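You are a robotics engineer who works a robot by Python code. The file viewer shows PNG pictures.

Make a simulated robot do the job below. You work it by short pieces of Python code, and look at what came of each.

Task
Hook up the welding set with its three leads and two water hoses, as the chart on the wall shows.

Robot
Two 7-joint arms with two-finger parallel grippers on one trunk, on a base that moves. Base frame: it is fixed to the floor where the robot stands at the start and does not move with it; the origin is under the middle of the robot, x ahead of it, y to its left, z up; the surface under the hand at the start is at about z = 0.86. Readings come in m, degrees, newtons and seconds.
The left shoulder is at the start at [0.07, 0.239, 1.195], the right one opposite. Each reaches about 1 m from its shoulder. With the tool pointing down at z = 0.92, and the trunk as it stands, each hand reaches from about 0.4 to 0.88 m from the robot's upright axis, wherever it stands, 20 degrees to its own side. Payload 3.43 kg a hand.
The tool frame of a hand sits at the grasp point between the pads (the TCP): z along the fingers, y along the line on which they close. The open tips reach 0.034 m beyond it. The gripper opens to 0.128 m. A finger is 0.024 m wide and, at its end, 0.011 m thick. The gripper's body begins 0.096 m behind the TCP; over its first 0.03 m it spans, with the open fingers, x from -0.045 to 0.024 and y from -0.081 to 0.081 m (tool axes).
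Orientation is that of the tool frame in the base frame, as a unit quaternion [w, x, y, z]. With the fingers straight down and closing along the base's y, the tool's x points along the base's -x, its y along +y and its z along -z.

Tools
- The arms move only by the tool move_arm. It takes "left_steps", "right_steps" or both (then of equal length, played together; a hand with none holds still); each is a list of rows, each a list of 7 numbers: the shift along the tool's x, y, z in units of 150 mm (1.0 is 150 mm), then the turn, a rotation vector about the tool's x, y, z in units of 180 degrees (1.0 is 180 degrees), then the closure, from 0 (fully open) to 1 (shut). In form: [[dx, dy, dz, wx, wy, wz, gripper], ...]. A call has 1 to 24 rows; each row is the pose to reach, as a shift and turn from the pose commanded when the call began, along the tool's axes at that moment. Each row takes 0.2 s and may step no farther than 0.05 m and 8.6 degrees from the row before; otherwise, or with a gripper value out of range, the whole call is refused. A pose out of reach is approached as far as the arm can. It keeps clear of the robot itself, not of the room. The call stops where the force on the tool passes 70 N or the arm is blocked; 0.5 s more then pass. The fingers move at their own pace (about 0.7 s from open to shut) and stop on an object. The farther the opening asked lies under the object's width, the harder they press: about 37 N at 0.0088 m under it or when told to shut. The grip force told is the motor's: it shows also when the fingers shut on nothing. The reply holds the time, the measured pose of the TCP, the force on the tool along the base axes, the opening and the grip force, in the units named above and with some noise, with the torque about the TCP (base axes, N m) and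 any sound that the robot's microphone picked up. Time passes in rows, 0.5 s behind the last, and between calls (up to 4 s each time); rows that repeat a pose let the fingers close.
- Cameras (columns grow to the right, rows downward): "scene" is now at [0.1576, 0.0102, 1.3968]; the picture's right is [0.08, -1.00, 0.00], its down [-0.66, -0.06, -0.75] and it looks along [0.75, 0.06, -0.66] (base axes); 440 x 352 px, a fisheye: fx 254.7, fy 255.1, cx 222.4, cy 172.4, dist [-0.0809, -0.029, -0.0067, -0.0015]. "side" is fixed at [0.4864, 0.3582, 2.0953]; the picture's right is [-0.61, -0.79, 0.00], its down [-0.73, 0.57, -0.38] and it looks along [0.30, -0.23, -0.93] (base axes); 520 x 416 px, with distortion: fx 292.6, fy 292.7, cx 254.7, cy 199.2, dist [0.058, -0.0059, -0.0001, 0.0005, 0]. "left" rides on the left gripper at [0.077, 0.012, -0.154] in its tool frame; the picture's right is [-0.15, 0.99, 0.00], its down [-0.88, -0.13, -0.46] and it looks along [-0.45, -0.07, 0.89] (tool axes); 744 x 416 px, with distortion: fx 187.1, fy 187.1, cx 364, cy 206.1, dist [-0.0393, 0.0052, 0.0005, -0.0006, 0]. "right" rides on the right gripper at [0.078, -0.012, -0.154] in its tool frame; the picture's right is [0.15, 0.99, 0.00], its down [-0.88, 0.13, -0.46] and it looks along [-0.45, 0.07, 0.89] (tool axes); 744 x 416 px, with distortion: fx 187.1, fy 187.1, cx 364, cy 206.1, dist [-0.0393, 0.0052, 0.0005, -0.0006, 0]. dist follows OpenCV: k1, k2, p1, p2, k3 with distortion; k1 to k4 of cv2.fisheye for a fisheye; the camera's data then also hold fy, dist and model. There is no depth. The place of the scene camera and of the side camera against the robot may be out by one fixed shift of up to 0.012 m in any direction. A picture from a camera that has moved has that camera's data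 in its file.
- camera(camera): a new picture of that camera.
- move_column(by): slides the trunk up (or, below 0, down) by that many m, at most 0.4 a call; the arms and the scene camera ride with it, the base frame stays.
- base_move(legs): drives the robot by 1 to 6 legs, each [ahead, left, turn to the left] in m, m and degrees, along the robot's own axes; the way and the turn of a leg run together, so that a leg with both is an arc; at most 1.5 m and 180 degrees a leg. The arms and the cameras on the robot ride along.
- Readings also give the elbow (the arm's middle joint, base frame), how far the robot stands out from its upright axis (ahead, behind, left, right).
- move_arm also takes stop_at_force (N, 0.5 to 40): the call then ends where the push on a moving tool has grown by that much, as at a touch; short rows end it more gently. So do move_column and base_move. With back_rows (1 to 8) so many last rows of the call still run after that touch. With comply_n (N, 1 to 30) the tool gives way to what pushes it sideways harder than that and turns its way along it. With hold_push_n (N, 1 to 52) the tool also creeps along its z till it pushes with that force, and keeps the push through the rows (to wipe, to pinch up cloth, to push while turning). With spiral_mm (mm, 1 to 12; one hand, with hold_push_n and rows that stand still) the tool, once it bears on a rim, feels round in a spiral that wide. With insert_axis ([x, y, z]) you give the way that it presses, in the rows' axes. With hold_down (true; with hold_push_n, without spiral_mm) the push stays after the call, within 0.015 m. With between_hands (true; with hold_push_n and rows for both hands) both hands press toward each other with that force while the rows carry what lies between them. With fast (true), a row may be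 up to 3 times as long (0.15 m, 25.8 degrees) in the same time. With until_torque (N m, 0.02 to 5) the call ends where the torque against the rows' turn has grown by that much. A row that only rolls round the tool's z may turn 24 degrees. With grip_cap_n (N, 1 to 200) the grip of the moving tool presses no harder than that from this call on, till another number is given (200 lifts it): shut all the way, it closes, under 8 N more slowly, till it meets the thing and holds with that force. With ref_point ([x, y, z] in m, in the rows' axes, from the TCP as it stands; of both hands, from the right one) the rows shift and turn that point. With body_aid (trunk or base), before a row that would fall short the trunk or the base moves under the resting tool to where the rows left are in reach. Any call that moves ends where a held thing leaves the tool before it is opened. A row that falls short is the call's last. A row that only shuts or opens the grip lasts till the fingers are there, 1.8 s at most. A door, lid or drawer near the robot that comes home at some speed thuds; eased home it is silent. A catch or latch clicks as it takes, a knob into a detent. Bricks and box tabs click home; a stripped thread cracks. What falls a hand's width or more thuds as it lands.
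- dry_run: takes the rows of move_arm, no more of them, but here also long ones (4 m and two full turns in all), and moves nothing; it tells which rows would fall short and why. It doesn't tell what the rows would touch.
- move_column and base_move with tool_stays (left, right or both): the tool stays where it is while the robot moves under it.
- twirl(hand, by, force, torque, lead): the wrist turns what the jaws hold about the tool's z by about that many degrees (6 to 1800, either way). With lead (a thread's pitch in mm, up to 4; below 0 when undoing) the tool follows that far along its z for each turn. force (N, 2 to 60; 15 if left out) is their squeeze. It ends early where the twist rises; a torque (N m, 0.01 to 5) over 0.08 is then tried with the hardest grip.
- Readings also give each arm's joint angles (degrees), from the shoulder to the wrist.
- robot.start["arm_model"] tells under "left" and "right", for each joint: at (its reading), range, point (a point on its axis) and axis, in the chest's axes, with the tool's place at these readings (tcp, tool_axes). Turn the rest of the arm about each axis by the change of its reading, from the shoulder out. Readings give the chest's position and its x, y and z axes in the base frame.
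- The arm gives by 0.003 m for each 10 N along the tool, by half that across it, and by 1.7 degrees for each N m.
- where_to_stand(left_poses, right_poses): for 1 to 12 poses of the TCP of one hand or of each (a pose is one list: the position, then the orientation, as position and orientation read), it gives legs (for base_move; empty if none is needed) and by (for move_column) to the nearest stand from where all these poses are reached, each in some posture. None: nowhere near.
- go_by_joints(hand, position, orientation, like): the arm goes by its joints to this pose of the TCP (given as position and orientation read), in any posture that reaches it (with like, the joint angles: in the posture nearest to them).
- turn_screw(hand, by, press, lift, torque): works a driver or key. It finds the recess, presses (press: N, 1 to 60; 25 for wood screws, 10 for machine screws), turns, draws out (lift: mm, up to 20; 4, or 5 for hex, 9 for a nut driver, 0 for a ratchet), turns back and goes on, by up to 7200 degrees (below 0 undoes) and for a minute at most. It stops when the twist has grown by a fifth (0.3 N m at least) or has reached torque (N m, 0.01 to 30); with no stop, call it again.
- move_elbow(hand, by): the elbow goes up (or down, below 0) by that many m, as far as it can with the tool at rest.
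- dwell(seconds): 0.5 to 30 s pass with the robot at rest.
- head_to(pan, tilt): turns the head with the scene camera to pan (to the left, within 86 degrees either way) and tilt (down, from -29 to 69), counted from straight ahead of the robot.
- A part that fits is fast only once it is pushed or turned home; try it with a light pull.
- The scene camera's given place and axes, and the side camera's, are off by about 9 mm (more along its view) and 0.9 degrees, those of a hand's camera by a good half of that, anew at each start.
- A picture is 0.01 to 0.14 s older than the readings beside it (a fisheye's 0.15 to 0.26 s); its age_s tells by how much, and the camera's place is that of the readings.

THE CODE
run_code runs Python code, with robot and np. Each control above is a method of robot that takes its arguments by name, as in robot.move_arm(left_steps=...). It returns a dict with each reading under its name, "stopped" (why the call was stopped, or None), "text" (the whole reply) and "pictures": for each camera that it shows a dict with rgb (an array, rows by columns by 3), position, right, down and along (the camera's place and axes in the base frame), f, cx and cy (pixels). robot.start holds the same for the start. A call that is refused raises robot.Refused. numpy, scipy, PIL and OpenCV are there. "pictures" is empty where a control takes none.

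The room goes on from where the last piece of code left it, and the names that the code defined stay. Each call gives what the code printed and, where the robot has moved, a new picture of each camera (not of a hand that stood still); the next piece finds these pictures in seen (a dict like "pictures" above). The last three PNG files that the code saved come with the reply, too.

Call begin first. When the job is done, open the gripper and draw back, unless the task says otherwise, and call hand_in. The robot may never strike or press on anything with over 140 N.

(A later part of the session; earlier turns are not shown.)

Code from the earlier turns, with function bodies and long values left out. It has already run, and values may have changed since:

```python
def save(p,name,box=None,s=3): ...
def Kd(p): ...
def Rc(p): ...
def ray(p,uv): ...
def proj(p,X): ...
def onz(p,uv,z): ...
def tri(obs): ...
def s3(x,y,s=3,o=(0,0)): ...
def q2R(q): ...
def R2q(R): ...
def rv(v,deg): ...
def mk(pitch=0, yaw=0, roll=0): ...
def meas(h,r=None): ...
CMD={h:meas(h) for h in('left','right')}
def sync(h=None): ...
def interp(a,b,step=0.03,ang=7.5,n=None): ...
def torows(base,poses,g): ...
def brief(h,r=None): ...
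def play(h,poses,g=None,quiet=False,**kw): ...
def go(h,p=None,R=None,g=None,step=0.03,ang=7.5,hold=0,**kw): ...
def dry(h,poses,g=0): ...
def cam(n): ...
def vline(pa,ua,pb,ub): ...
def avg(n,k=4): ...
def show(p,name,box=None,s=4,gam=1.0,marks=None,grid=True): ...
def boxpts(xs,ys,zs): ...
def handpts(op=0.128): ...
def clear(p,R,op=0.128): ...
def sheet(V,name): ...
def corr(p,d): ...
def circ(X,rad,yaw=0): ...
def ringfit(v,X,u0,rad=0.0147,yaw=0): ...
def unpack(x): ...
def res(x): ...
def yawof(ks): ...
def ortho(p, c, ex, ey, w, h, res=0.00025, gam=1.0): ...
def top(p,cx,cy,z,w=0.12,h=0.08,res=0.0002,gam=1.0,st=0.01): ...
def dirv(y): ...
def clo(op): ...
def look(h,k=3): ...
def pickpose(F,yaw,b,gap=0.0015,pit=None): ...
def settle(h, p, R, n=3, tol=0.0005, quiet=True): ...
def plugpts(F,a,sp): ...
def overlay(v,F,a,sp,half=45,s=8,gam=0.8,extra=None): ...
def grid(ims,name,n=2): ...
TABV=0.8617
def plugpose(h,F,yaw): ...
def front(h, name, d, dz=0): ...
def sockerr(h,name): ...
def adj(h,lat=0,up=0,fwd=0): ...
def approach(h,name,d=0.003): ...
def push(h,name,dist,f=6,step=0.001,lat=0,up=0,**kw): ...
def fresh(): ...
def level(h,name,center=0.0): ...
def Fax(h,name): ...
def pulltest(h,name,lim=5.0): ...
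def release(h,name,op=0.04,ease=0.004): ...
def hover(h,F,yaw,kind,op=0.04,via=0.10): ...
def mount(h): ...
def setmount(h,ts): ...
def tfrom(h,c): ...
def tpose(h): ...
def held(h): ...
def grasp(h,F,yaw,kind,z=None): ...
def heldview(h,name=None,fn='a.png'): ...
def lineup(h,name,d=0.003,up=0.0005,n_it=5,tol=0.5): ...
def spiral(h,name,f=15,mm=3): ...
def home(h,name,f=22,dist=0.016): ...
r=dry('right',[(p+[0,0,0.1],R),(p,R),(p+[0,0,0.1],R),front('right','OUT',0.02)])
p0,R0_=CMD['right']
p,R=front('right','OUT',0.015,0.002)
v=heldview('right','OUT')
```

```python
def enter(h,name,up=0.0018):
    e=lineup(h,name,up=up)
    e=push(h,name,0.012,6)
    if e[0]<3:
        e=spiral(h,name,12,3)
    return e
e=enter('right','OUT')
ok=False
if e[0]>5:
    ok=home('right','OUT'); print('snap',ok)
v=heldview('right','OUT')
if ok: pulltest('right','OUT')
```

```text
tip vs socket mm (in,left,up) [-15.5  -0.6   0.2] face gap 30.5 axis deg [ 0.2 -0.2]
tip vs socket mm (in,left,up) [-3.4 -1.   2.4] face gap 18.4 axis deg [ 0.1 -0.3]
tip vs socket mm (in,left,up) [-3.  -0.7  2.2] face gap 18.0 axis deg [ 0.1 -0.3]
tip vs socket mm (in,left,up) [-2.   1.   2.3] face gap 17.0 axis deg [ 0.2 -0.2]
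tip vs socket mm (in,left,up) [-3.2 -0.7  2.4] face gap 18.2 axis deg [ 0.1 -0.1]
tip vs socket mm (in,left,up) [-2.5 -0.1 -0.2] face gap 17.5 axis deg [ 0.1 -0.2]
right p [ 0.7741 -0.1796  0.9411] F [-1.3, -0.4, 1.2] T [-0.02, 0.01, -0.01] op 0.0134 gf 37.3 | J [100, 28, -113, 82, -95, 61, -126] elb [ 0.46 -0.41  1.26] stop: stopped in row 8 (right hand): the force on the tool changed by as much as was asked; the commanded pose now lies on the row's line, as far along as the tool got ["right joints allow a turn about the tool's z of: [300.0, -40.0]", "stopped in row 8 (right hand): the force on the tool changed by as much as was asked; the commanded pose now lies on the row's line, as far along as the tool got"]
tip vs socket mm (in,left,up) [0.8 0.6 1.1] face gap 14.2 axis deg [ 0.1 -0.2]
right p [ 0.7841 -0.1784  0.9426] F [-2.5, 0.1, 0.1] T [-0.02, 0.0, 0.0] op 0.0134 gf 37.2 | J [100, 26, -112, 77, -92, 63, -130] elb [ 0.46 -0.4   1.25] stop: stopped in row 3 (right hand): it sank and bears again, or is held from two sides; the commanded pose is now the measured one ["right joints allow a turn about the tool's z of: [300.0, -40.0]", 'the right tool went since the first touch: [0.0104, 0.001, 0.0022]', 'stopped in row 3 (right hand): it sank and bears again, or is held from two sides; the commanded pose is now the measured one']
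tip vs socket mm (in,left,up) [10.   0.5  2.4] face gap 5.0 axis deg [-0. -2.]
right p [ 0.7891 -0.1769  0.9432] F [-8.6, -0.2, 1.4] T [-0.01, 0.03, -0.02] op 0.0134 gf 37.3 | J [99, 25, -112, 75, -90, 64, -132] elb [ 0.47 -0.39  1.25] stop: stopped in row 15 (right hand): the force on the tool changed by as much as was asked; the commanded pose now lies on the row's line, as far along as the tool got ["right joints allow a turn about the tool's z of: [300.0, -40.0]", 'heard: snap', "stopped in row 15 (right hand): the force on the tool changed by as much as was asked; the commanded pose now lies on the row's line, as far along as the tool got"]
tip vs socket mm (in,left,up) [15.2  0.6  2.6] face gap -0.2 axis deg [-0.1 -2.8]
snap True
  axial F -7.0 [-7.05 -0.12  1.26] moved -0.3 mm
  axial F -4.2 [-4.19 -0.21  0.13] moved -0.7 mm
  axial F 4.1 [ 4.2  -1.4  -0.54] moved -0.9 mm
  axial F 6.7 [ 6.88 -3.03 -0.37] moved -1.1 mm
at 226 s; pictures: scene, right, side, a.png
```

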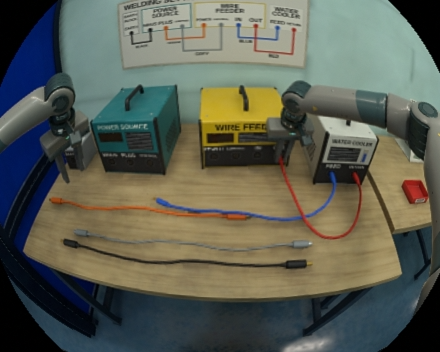

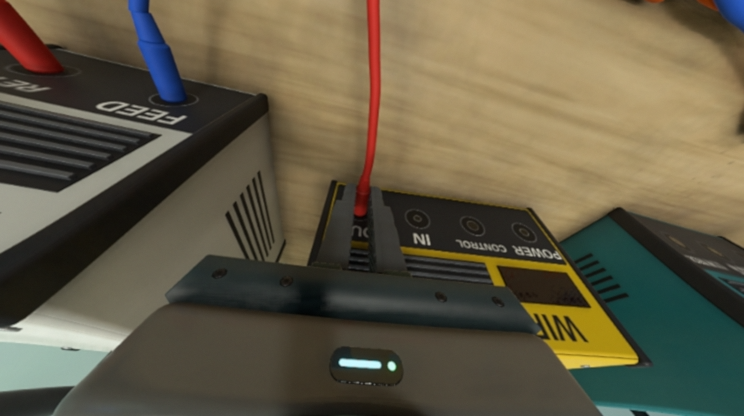

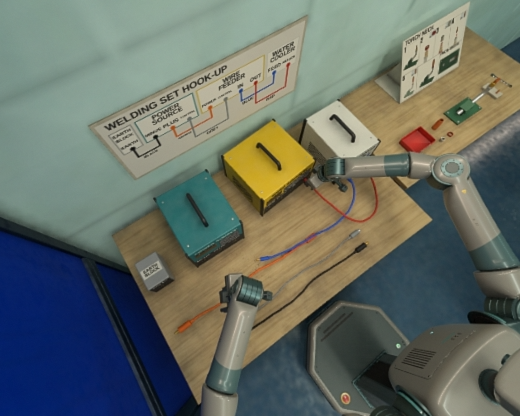

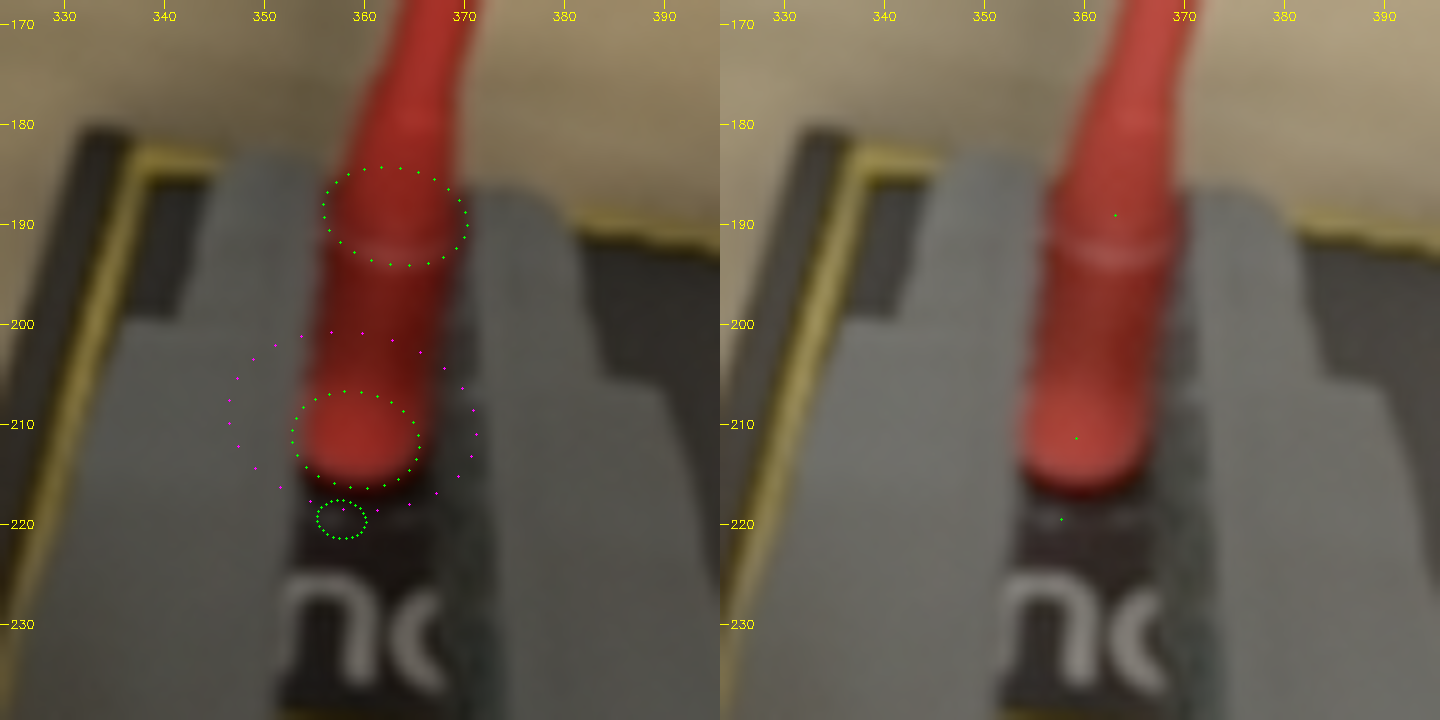

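```python
release('right','OUT',ease=0.002)
go('left',[0.58,0.45,1.08],mk(20,45))
go('right',[0.66,0.0,1.03],mk(20,30))
p,R=pickpose([0.664,0.198],62,0.019)
r=dry('right',[(p+[0,0,0.1],R),(p,R),(p+[0,0,0.1],R),front('right','IN',0.02)])
if 'every row' in r['text']:
    v=hover('right',[0.664,0.198],62,'hose',op=0.028)
```

```text
F before opening [2.3, -1.0, -0.2]
right p [ 0.7442 -0.1802  1.0152] F [-0.5, 0.2, 0.7] T [0.03, -0.03, 0.01] op 0.0395 gf 0.2 | J [106, 30, -110, 87, -90, 69, -126] elb [ 0.44 -0.43  1.3 ] stop: None ["right joints allow a turn about the tool's z of: [300.0, -40.0]"]
left p [0.5798 0.449  1.0817] F [0.5, 0.2, 0.9] T [-0.04, -0.01, 0.02] op 0.0451 gf 0.1 | J [107, 66, -95, 113, 80, -98, 90] elb [0.27 0.61 1.26] stop: None ["left joints allow a turn about the tool's z of: [260.0, -80.0]"]
right p [0.6617 0.0002 1.0293] F [0.1, 0.8, 0.0] T [0.02, -0.02, -0.02] op 0.0395 gf 0.1 | J [107, 19, -106, 98, -90, 65, -131] elb [ 0.47 -0.35  1.31] stop: None ["right joints allow a turn about the tool's z of: [300.0, -40.0]"]
every row is in reach
clear [0.3742 0.0792 0.1061 0.3252 0.5208]
right p [0.6503 0.1723 0.9967] F [-0.2, -0.2, -0.4] T [-0.01, -0.02, 0.02] op 0.0278 gf 0.1 | J [99, 1, -100, 79, -84, 63, -164] elb [ 0.49 -0.22  1.26] stop: None ["right joints allow a turn about the tool's z of: [360.0, 0.0]"]
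right p [0.6503 0.1721 0.927 ] F [-0.2, 0.0, -0.1] T [0.02, -0.02, 0.03] op 0.0278 gf 0.0 | J [94, 1, -103, 79, -90, 58, -163] elb [ 0.49 -0.22  1.22] stop: None ["right joints allow a turn about the tool's z of: [340.0, 0.0]"]
at 238 s; pictures: scene, right, left, side, a.png
```

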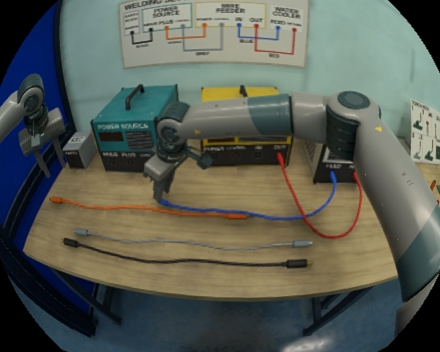

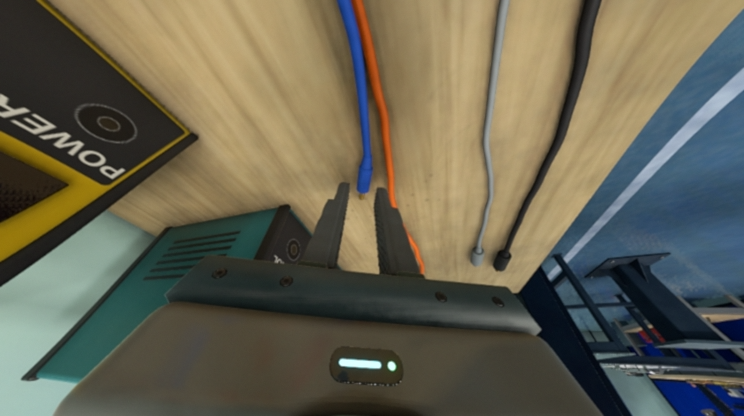

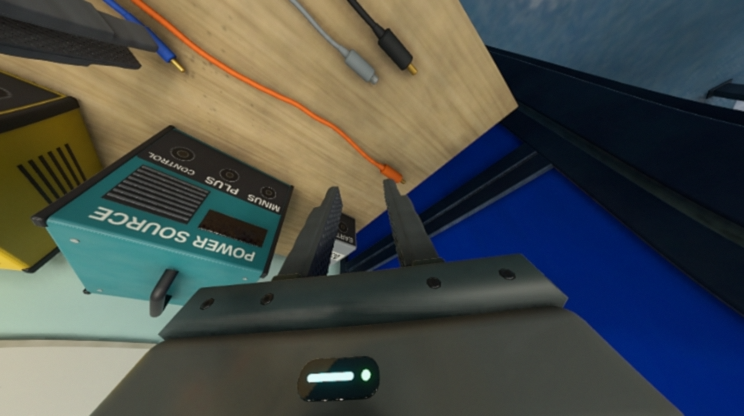

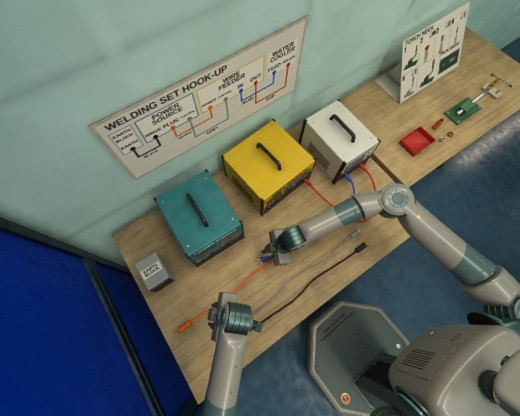

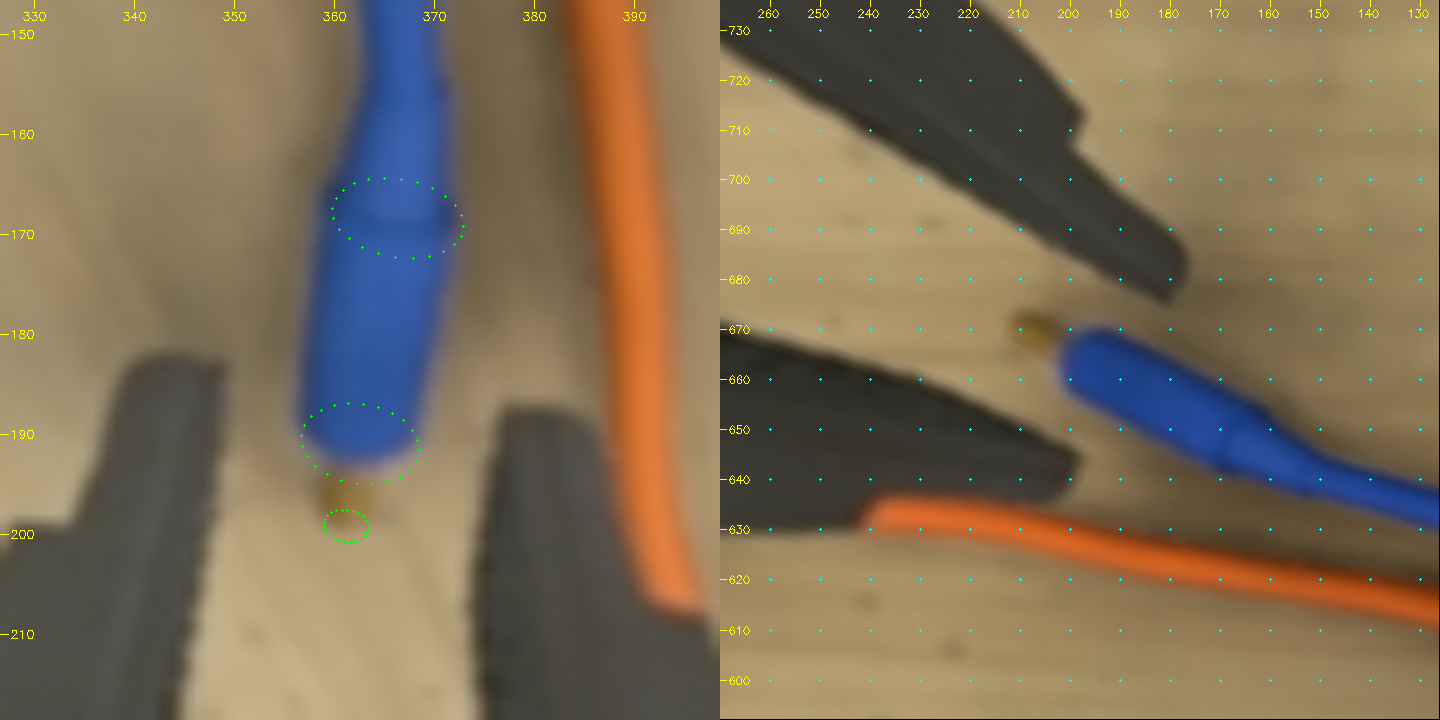

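```python
play('right',[CMD['right']]*3,g=clo(0.025),quiet=True)
grasp('right',[0.6639,0.1962],62,'hose')
p0,R0_=CMD['right']
go('right',p0+[0,-0.015,0.05],step=0.012,quiet=True)
go('right',*plugpose('right',[0.70,0.08,0.98],45),step=0.015,ang=6)
go('right',*plugpose('right',[0.75,-0.04,0.96],20),step=0.015,ang=6)
p,R=front('right','IN',0.015,0.0024); print(clear(p,R,0.02))
go('right',p,R,step=0.012,ang=6,hold=3)
sockerr('right','IN'); v=heldview('right','IN')
```

```text
right p [0.6507 0.1692 0.8971] F [0.0, 1.1, 1.3] T [0.01, -0.04, 0.0] op 0.0135 gf 37.5 | J [91, 1, -105, 78, -91, 56, -163] elb [ 0.5  -0.21  1.21] stop: None ["right joints allow a turn about the tool's z of: [330.0, 0.0]"]
in hand [-0.0207  0.      0.0382] [-0.9401  0.      0.3409]
right p [0.6791 0.0582 1.0084] F [0.6, 0.2, -1.0] T [0.0, 0.01, -0.01] op 0.0135 gf 37.1 | J [103, 13, -104, 88, -87, 62, -149] elb [ 0.48 -0.31  1.28] stop: None ["right joints allow a turn about the tool's z of: [350.0, -20.0]"]
right p [ 0.7205 -0.0498  0.9885] F [-0.7, -0.1, -0.2] T [-0.01, -0.01, 0.01] op 0.0135 gf 37.3 | J [104, 21, -109, 90, -93, 63, -129] elb [ 0.47 -0.36  1.29] stop: None ["right joints allow a turn about the tool's z of: [300.0, -40.0]"]
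[0.5646 0.2165 0.0348 0.0998 0.7646 0.0469]
right p [ 0.7567 -0.1091  0.9436] F [0.5, 1.3, 0.4] T [0.0, -0.03, 0.0] op 0.0135 gf 36.9 | J [100, 22, -112, 84, -97, 63, -118] elb [ 0.47 -0.37  1.26] stop: None ["right joints allow a turn about the tool's z of: [290.0, -50.0]"]
tip vs socket mm (in,left,up) [-16.1   0.6   1.4] face gap 31.1 axis deg [-0.1 -0.1]
at 251 s; pictures: scene, right, side, a.png
```

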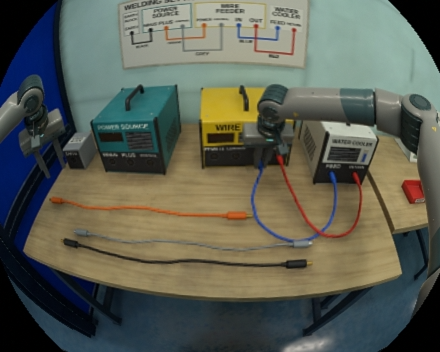

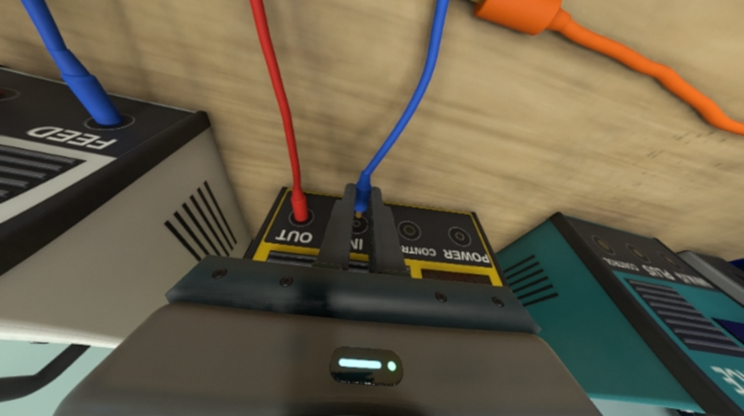

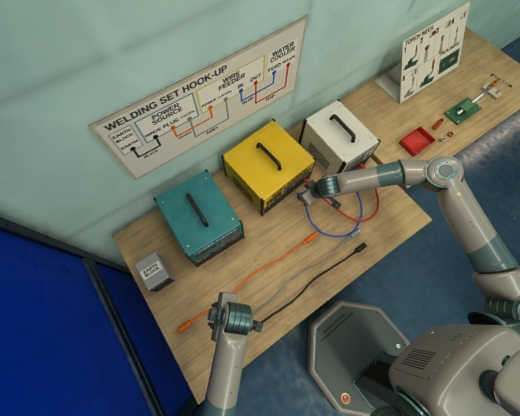

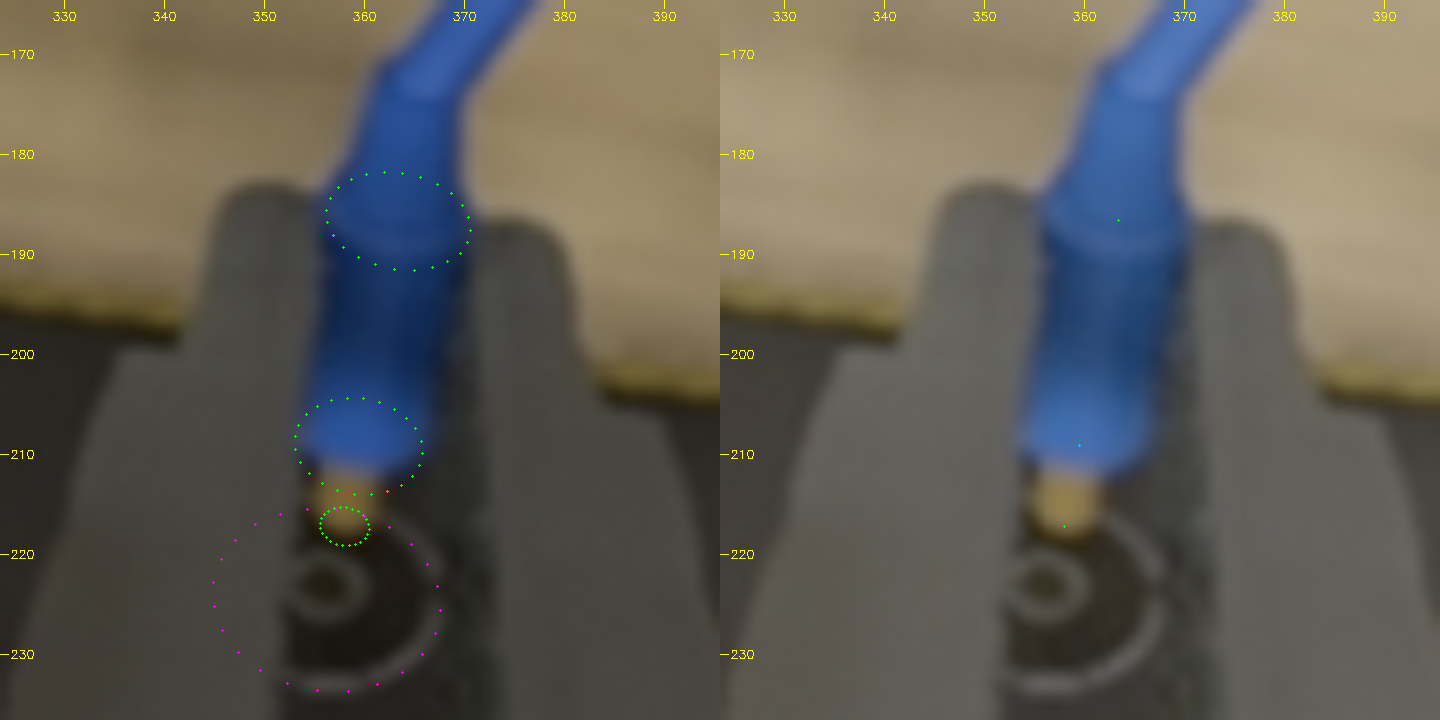

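```python
adj('right',up=-0.001)
e=enter('right','IN',up=0.002)
ok=False
if e[0]>5:
    ok=home('right','IN'); print('snap',ok)
v=heldview('right','IN')
if ok: pulltest('right','IN')
```

```text
tip vs socket mm (in,left,up) [-16.1   0.6   0.4] face gap 31.1 axis deg [-0.1 -0.1]
tip vs socket mm (in,left,up) [-1.1 -0.6  3.4] face gap 16.1 axis deg [-0.  -0.1]
tip vs socket mm (in,left,up) [-1.8  0.1  1.5] face gap 16.8 axis deg [-0.1 -0.1]
tip vs socket mm (in,left,up) [-5.   0.3  4.4] face gap 20.0 axis deg [-0.2 -0.2]
tip vs socket mm (in,left,up) [-1.8  0.4  0.9] face gap 16.8 axis deg [ 0.  -0.2]
tip vs socket mm (in,left,up) [-2.9  0.1  1.2] face gap 17.9 axis deg [-0.1 -0.2]
right p [ 0.7782 -0.1091  0.9431] F [-5.2, 0.2, -0.6] T [0.0, 0.15, 0.02] op 0.0135 gf 36.7 | J [99, 20, -111, 78, -95, 63, -122] elb [ 0.48 -0.36  1.25] stop: None ["right joints allow a turn about the tool's z of: [300.0, -50.0]"]
tip vs socket mm (in,left,up) [6.3 0.4 1.7] face gap 8.7 axis deg [-0.1 -0.4]
right p [ 0.7895 -0.1081  0.9433] F [-16.5, -2.1, 0.5] T [-0.02, 0.42, 0.01] op 0.0135 gf 37.6 | J [98, 19, -110, 74, -93, 64, -126] elb [ 0.48 -0.35  1.25] stop: None ["right joints allow a turn about the tool's z of: [300.0, -40.0]", 'heard: snap']
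  !! off command by 0.0056
tip vs socket mm (in,left,up) [16.3  0.2  2. ] face gap -1.3 axis deg [-0.  -1.2]
snap True
  axial F -17.7 [-17.61  -1.71   1.38] moved 0.0 mm
  axial F -14.1 [-13.98  -1.87   1.19] moved -0.1 mm
  axial F -8.8 [-8.72 -1.27  0.9 ] moved -0.2 mm
  axial F -8.3 [-8.24 -0.68  0.64] moved -0.2 mm
  axial F -2.8 [-2.83 -0.39 -0.73] moved -0.3 mm
  axial F -0.7 [-0.69  0.27 -1.87] moved -1.3 mm
  axial F -1.0 [-1.04  1.76 -0.71] moved -1.3 mm
  axial F 2.1 [ 1.96  2.2  -2.31] moved -1.4 mm
  axial F 4.3 [ 4.27  1.59 -2.76] moved -1.5 mm
  !! off command by 0.0041
  axial F 6.8 [ 6.75  2.01 -2.65] moved -1.6 mm
at 272 s; pictures: scene, right, side, a.png
```

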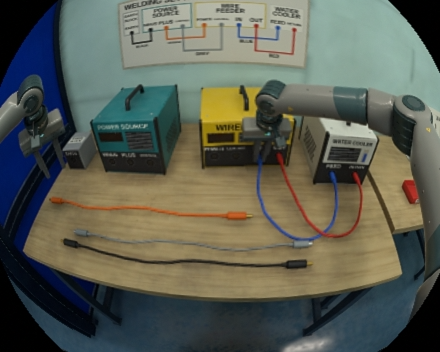

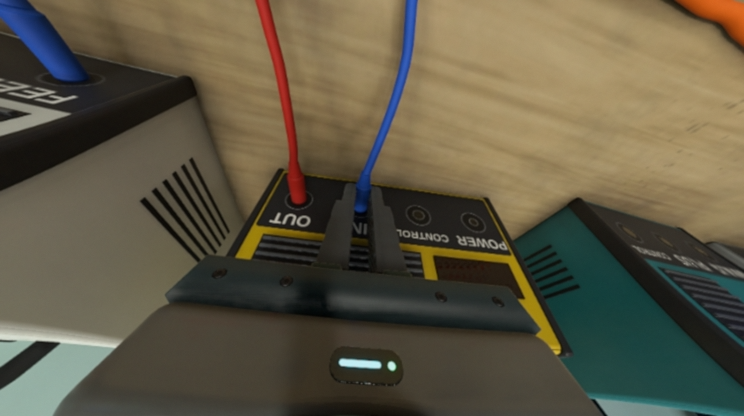

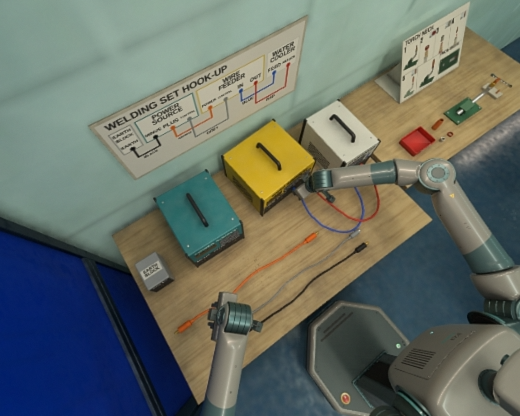

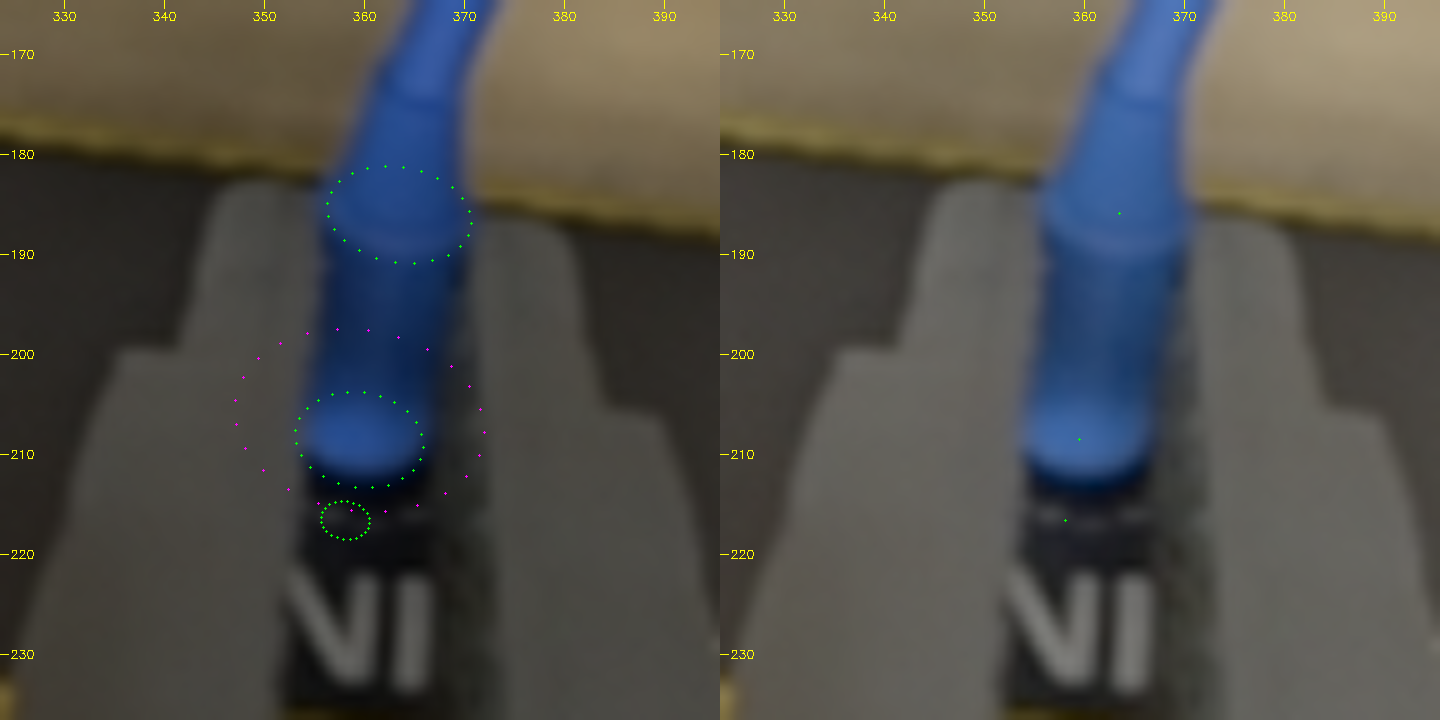

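```python
release('right','IN',ease=0.003)
go('right',[0.64,-0.06,1.03],mk(12,-35),hold=2)
v=look('right'); grid([top(v,0.57,-0.12,TABV+0.0107,0.36,0.24,0.0003,st=0.02)],'a.png',1)
```

```text
F before opening [1.3, 1.8, -3.0]
right p [ 0.7447 -0.1098  1.0163] F [0.3, -0.6, 0.0] T [0.02, 0.0, 0.02] op 0.0394 gf 0.0 | J [106, 24, -109, 87, -92, 68, -119] elb [ 0.46 -0.38  1.3 ] stop: None ["right joints allow a turn about the tool's z of: [290.0, -50.0]"]
right p [ 0.6366 -0.061   1.0308] F [-0.2, -0.3, -0.4] T [-0.01, -0.02, -0.02] op 0.0394 gf 0.1 | J [111, 18, -110, 96, -83, 80, -70] elb [ 0.47 -0.34  1.34] stop: None ["right joints allow a turn about the tool's z of: [250.0, -100.0]"]
at 279 s; pictures: scene, right, side, a.png
```

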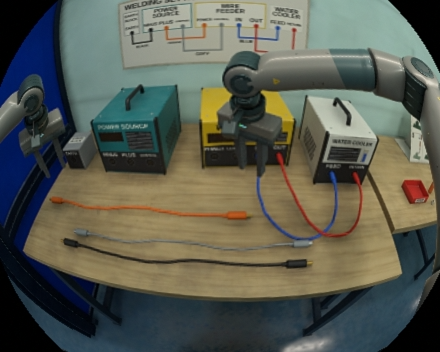

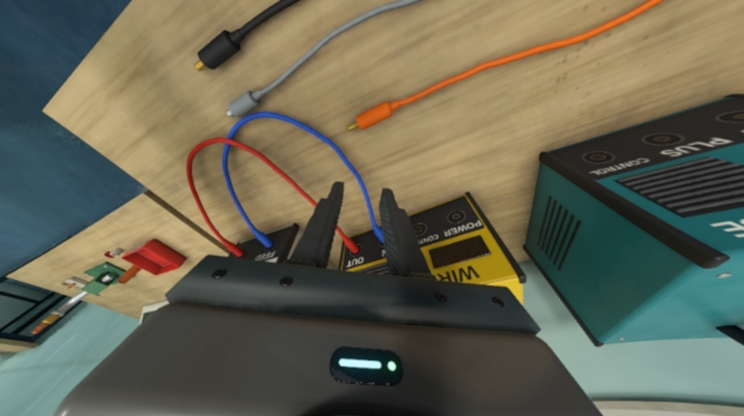

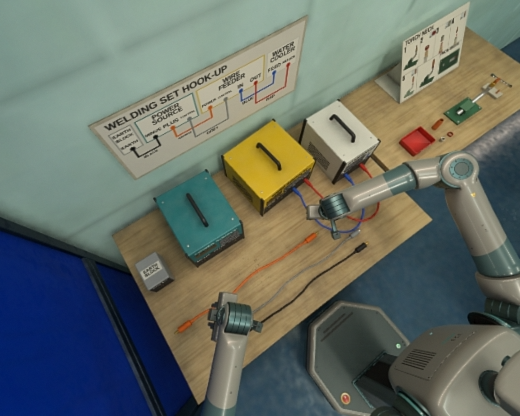

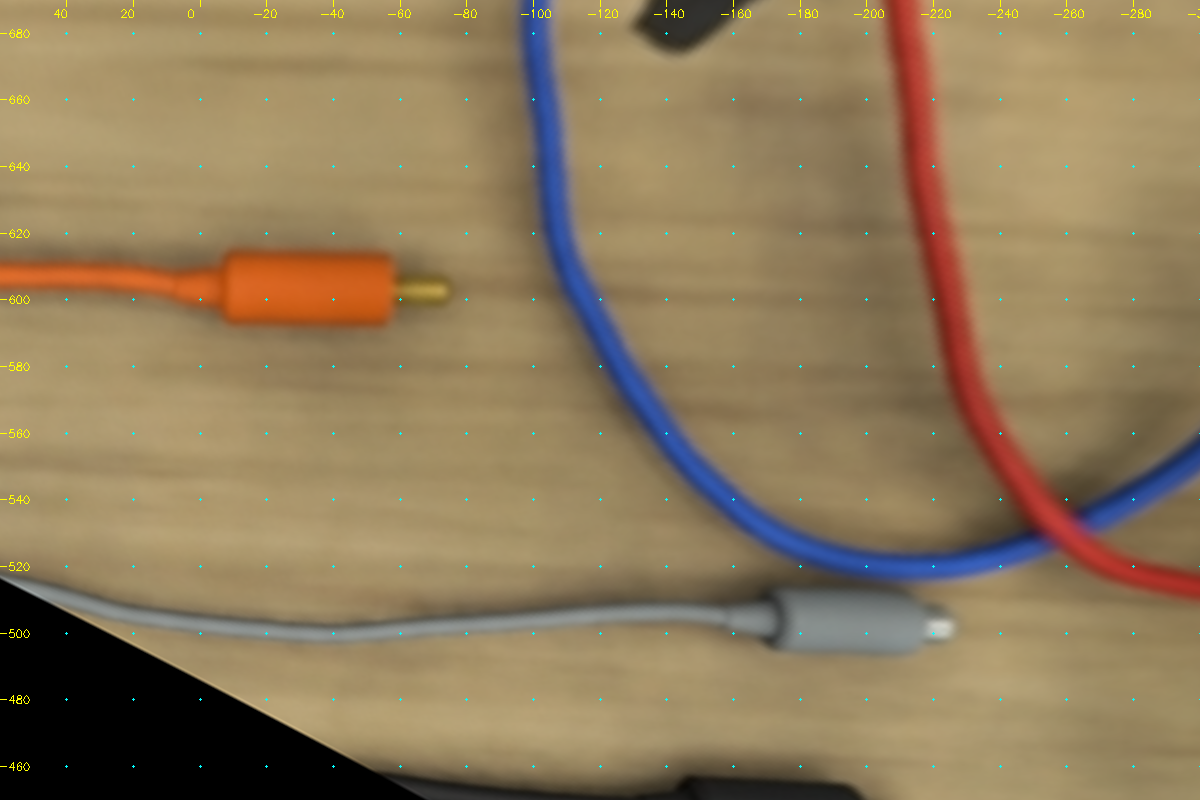

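```python
v=hover('right',[0.603,-0.0575],-90.5,'lead',op=0.042,via=0.11)
```

```text
clear [0.433  0.1526 0.1259 0.2662 0.5962]
right p [ 0.6031 -0.0227  1.0074] F [0.5, -0.1, -0.6] T [0.02, 0.02, 0.02] op 0.0419 gf 0.2 | J [111, 4, -115, 86, -72, 88, -15] elb [ 0.47 -0.24  1.34] stop: None ["right joints allow a turn about the tool's z of: [200.0, -160.0]"]
right p [ 0.6022 -0.0223  0.9253] F [-0.4, 0.3, 0.0] T [0.03, 0.01, 0.01] op 0.0419 gf 0.1 | J [104, 3, -118, 86, -77, 84, -13] elb [ 0.49 -0.23  1.29] stop: None ["right joints allow a turn about the tool's z of: [190.0, -160.0]"]
at 283 s; pictures: scene, right, side, a.png
```

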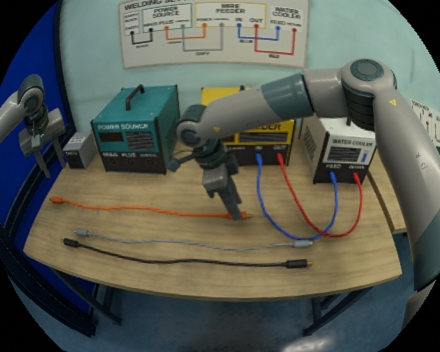

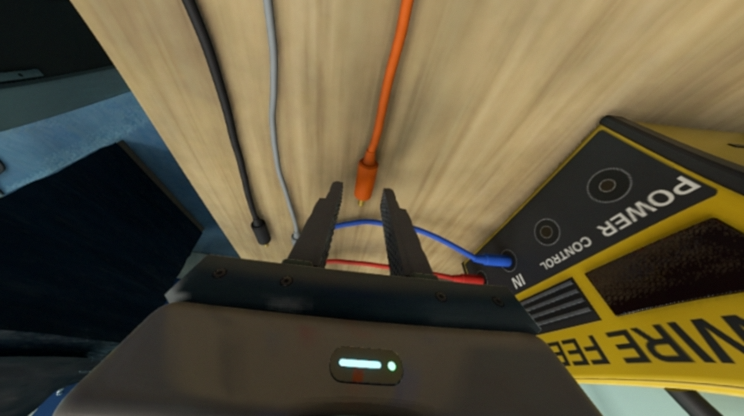

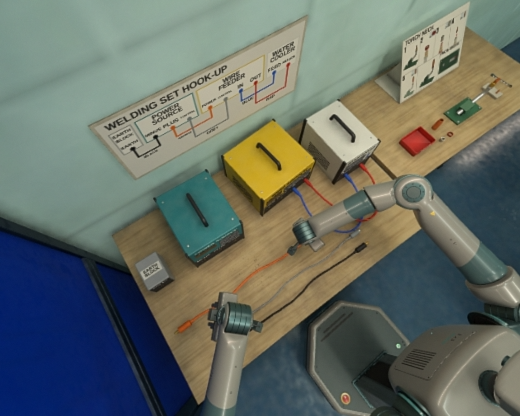

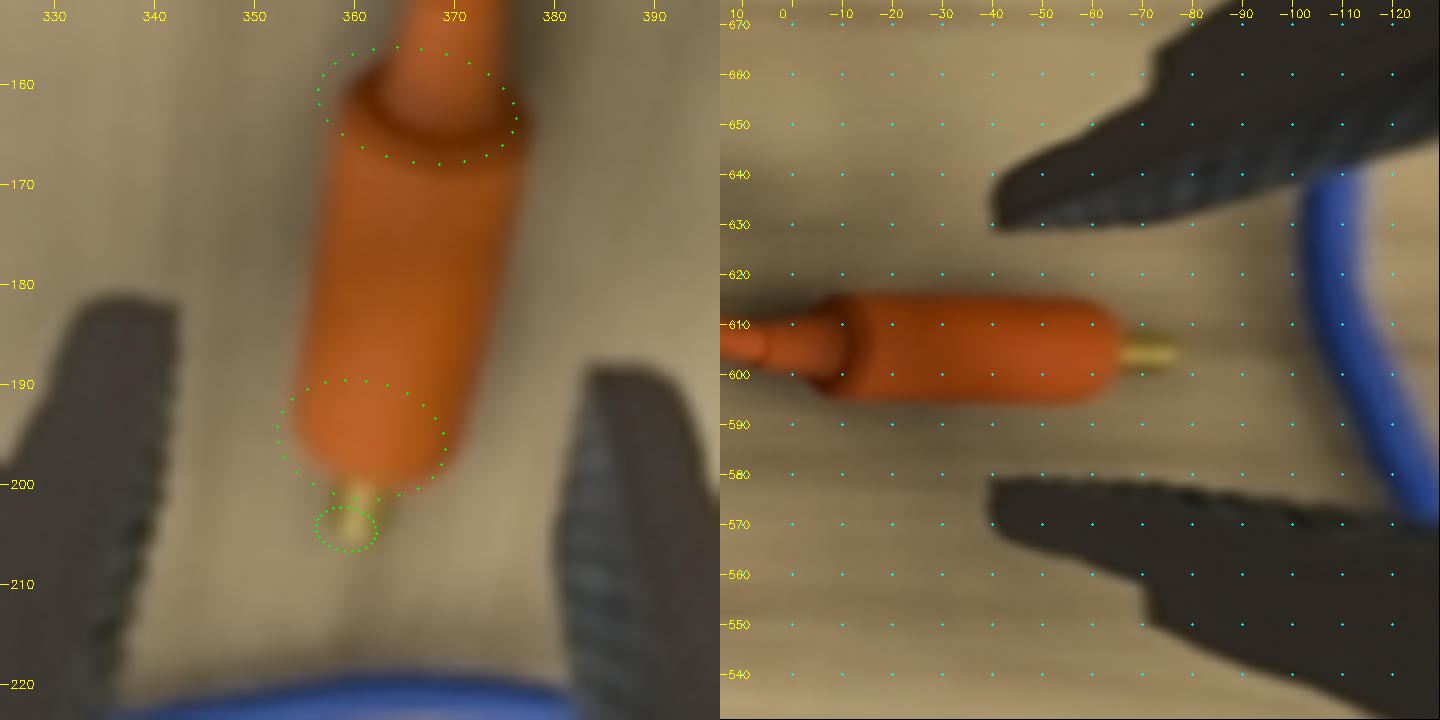

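```python
grasp('right',[0.6045,-0.0572],-91,'lead')
p0,R0_=CMD['right']
go('right',p0+[0.01,0,0.045],step=0.012,quiet=True)
go('right',*plugpose('right',[0.68,-0.05,0.93],-60),step=0.012,ang=6)
go('right',*plugpose('right',[0.75,-0.01,0.925],-25),step=0.012,ang=6)
p,R=front('right','POWER',0.015,0.0024); print(clear(p,R,0.02))
go('right',p,R,step=0.012,ang=6,hold=3)
sockerr('right','POWER'); v=heldview('right','POWER')
```

```text
right p [ 0.6036 -0.0208  0.8975] F [0.2, 0.6, 0.2] T [0.01, 0.04, -0.01] op 0.0192 gf 36.6 | J [102, 2, -121, 84, -78, 81, -12] elb [ 0.49 -0.23  1.27] stop: None ["right joints allow a turn about the tool's z of: [190.0, -160.0]"]
in hand [-0.0237  0.      0.0351] [-0.939  0.     0.344]
right p [ 0.6611 -0.0218  0.9538] F [-0.9, 0.2, -1.4] T [-0.02, -0.02, 0.01] op 0.0192 gf 37.4 | J [106, 4, -117, 84, -85, 81, -44] elb [ 0.49 -0.24  1.3 ] stop: None ["right joints allow a turn about the tool's z of: [220.0, -120.0]"]
right p [0.7178 0.0034 0.9485] F [-0.2, -0.5, -0.6] T [0.0, -0.03, 0.01] op 0.0192 gf 37.0 | J [104, 5, -116, 80, -93, 71, -79] elb [ 0.49 -0.25  1.28] stop: None ["right joints allow a turn about the tool's z of: [250.0, -90.0]"]
[0.4292 0.0847 0.0458 0.2395 0.6249 0.0433]
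right p [0.7434 0.0292 0.9386] F [1.1, -0.2, -0.3] T [0.0, -0.01, 0.01] op 0.0192 gf 37.1 | J [100, 6, -114, 76, -94, 63, -109] elb [ 0.49 -0.26  1.26] stop: None ["right joints allow a turn about the tool's z of: [280.0, -60.0]"]
tip vs socket mm (in,left,up) [-17.4  -0.2   1.2] face gap 34.4 axis deg [-0.2  0.1]
at 293 s; pictures: scene, right, side, a.png
```

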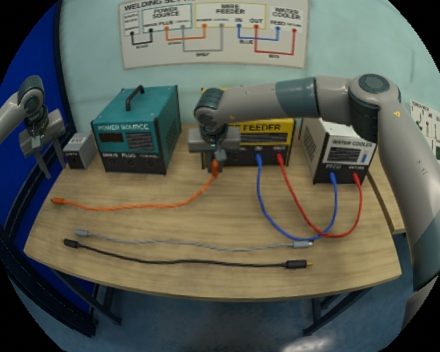

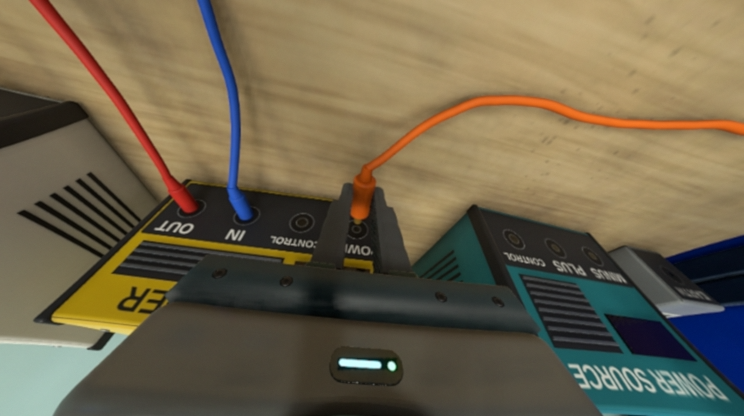

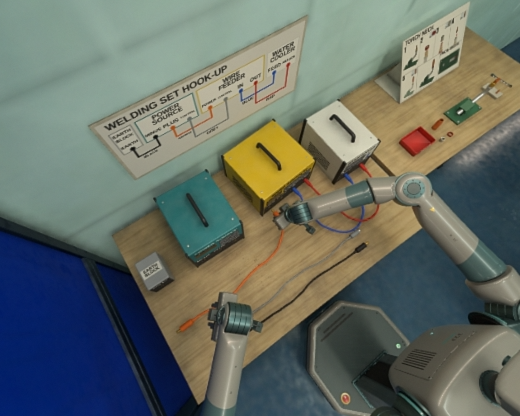

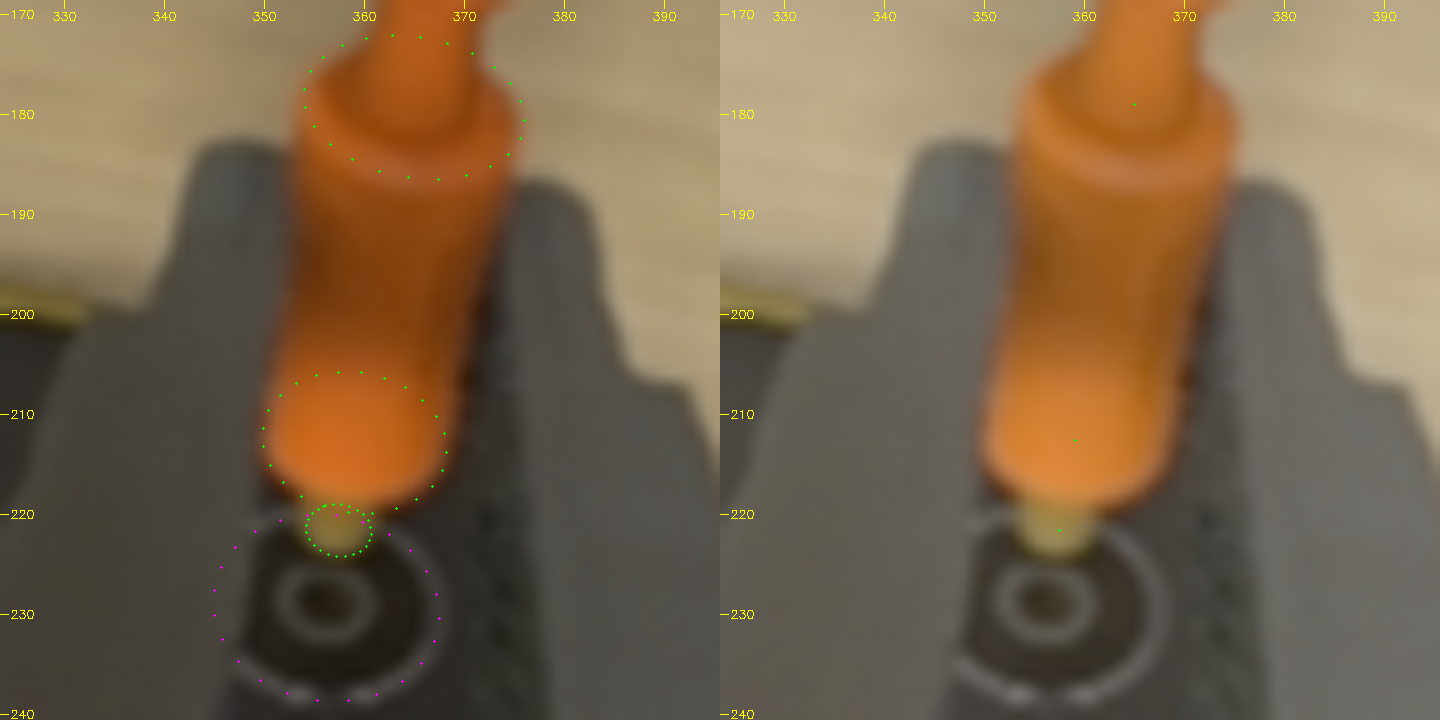

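```python
e=enter('right','POWER',up=0.0018)
ok=False
if e[0]>5:
    ok=home('right','POWER',dist=0.020); print('snap',ok)
v=heldview('right','POWER')
if ok: pulltest('right','POWER')
```

```text
tip vs socket mm (in,left,up) [-17.4  -0.2   1.2] face gap 34.4 axis deg [-0.2  0.1]
tip vs socket mm (in,left,up) [-3.  -0.3  3.4] face gap 20.0 axis deg [-0.3  0.1]
tip vs socket mm (in,left,up) [-3.2 -1.1  2.6] face gap 20.2 axis deg [-0.2  0.2]
tip vs socket mm (in,left,up) [-2.  -0.4  1.4] face gap 19.0 axis deg [-0.4  0.1]
tip vs socket mm (in,left,up) [-3.   1.1 -0.5] face gap 20.0 axis deg [-0.2 -0. ]
tip vs socket mm (in,left,up) [-3.3 -1.1  2.9] face gap 20.3 axis deg [-0.3  0.1]
right p [0.7658 0.0308 0.9386] F [-0.6, 0.5, -2.3] T [-0.02, 0.12, 0.02] op 0.0192 gf 36.0 | J [99, 4, -113, 70, -92, 63, -114] elb [ 0.5  -0.24  1.26] stop: stopped in row 12 (right hand): the force on the tool changed by as much as was asked; the commanded pose now lies on the row's line, as far along as the tool got ["right joints allow a turn about the tool's z of: [290.0, -50.0]", "stopped in row 12 (right hand): the force on the tool changed by as much as was asked; the commanded pose now lies on the row's line, as far along as the tool got"]
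tip vs socket mm (in,left,up) [ 5.  -0.8  2.2] face gap 12.0 axis deg [-0.3 -0.2]
right p [0.7784 0.0327 0.9402] F [-20.4, -3.0, -2.0] T [-0.06, 0.45, -0.09] op 0.0192 gf 37.6 | J [98, 3, -112, 64, -90, 64, -119] elb [ 0.5  -0.23  1.25] stop: None ["right joints allow a turn about the tool's z of: [290.0, -50.0]", 'heard: snap']
  !! off command by 0.0076
tip vs socket mm (in,left,up) [17.  -0.7  1.1] face gap 0.0 axis deg [-0.3 -1. ]
snap True
  axial F -21.1 [-20.96  -3.89  -1.43] moved 0.0 mm
  !! off command by 0.0057
  axial F -16.8 [-16.63  -3.19  -1.46] moved 0.0 mm
  axial F -10.8 [-10.73  -1.8   -2.21] moved -0.1 mm
  axial F -5.9 [-5.85 -0.89 -1.97] moved -0.2 mm
  axial F -3.5 [-3.5  -0.49 -2.25] moved -0.8 mm
  axial F -4.0 [-4.05  0.23 -2.28] moved -0.8 mm
  axial F 0.9 [ 0.95  0.01 -2.37] moved -0.9 mm
  axial F 5.0 [ 4.96  0.18 -4.41] moved -0.9 mm
  axial F 8.5 [ 8.42  0.84 -4.13] moved -1.0 mm
at 314 s; pictures: scene, right, side, a.png
```

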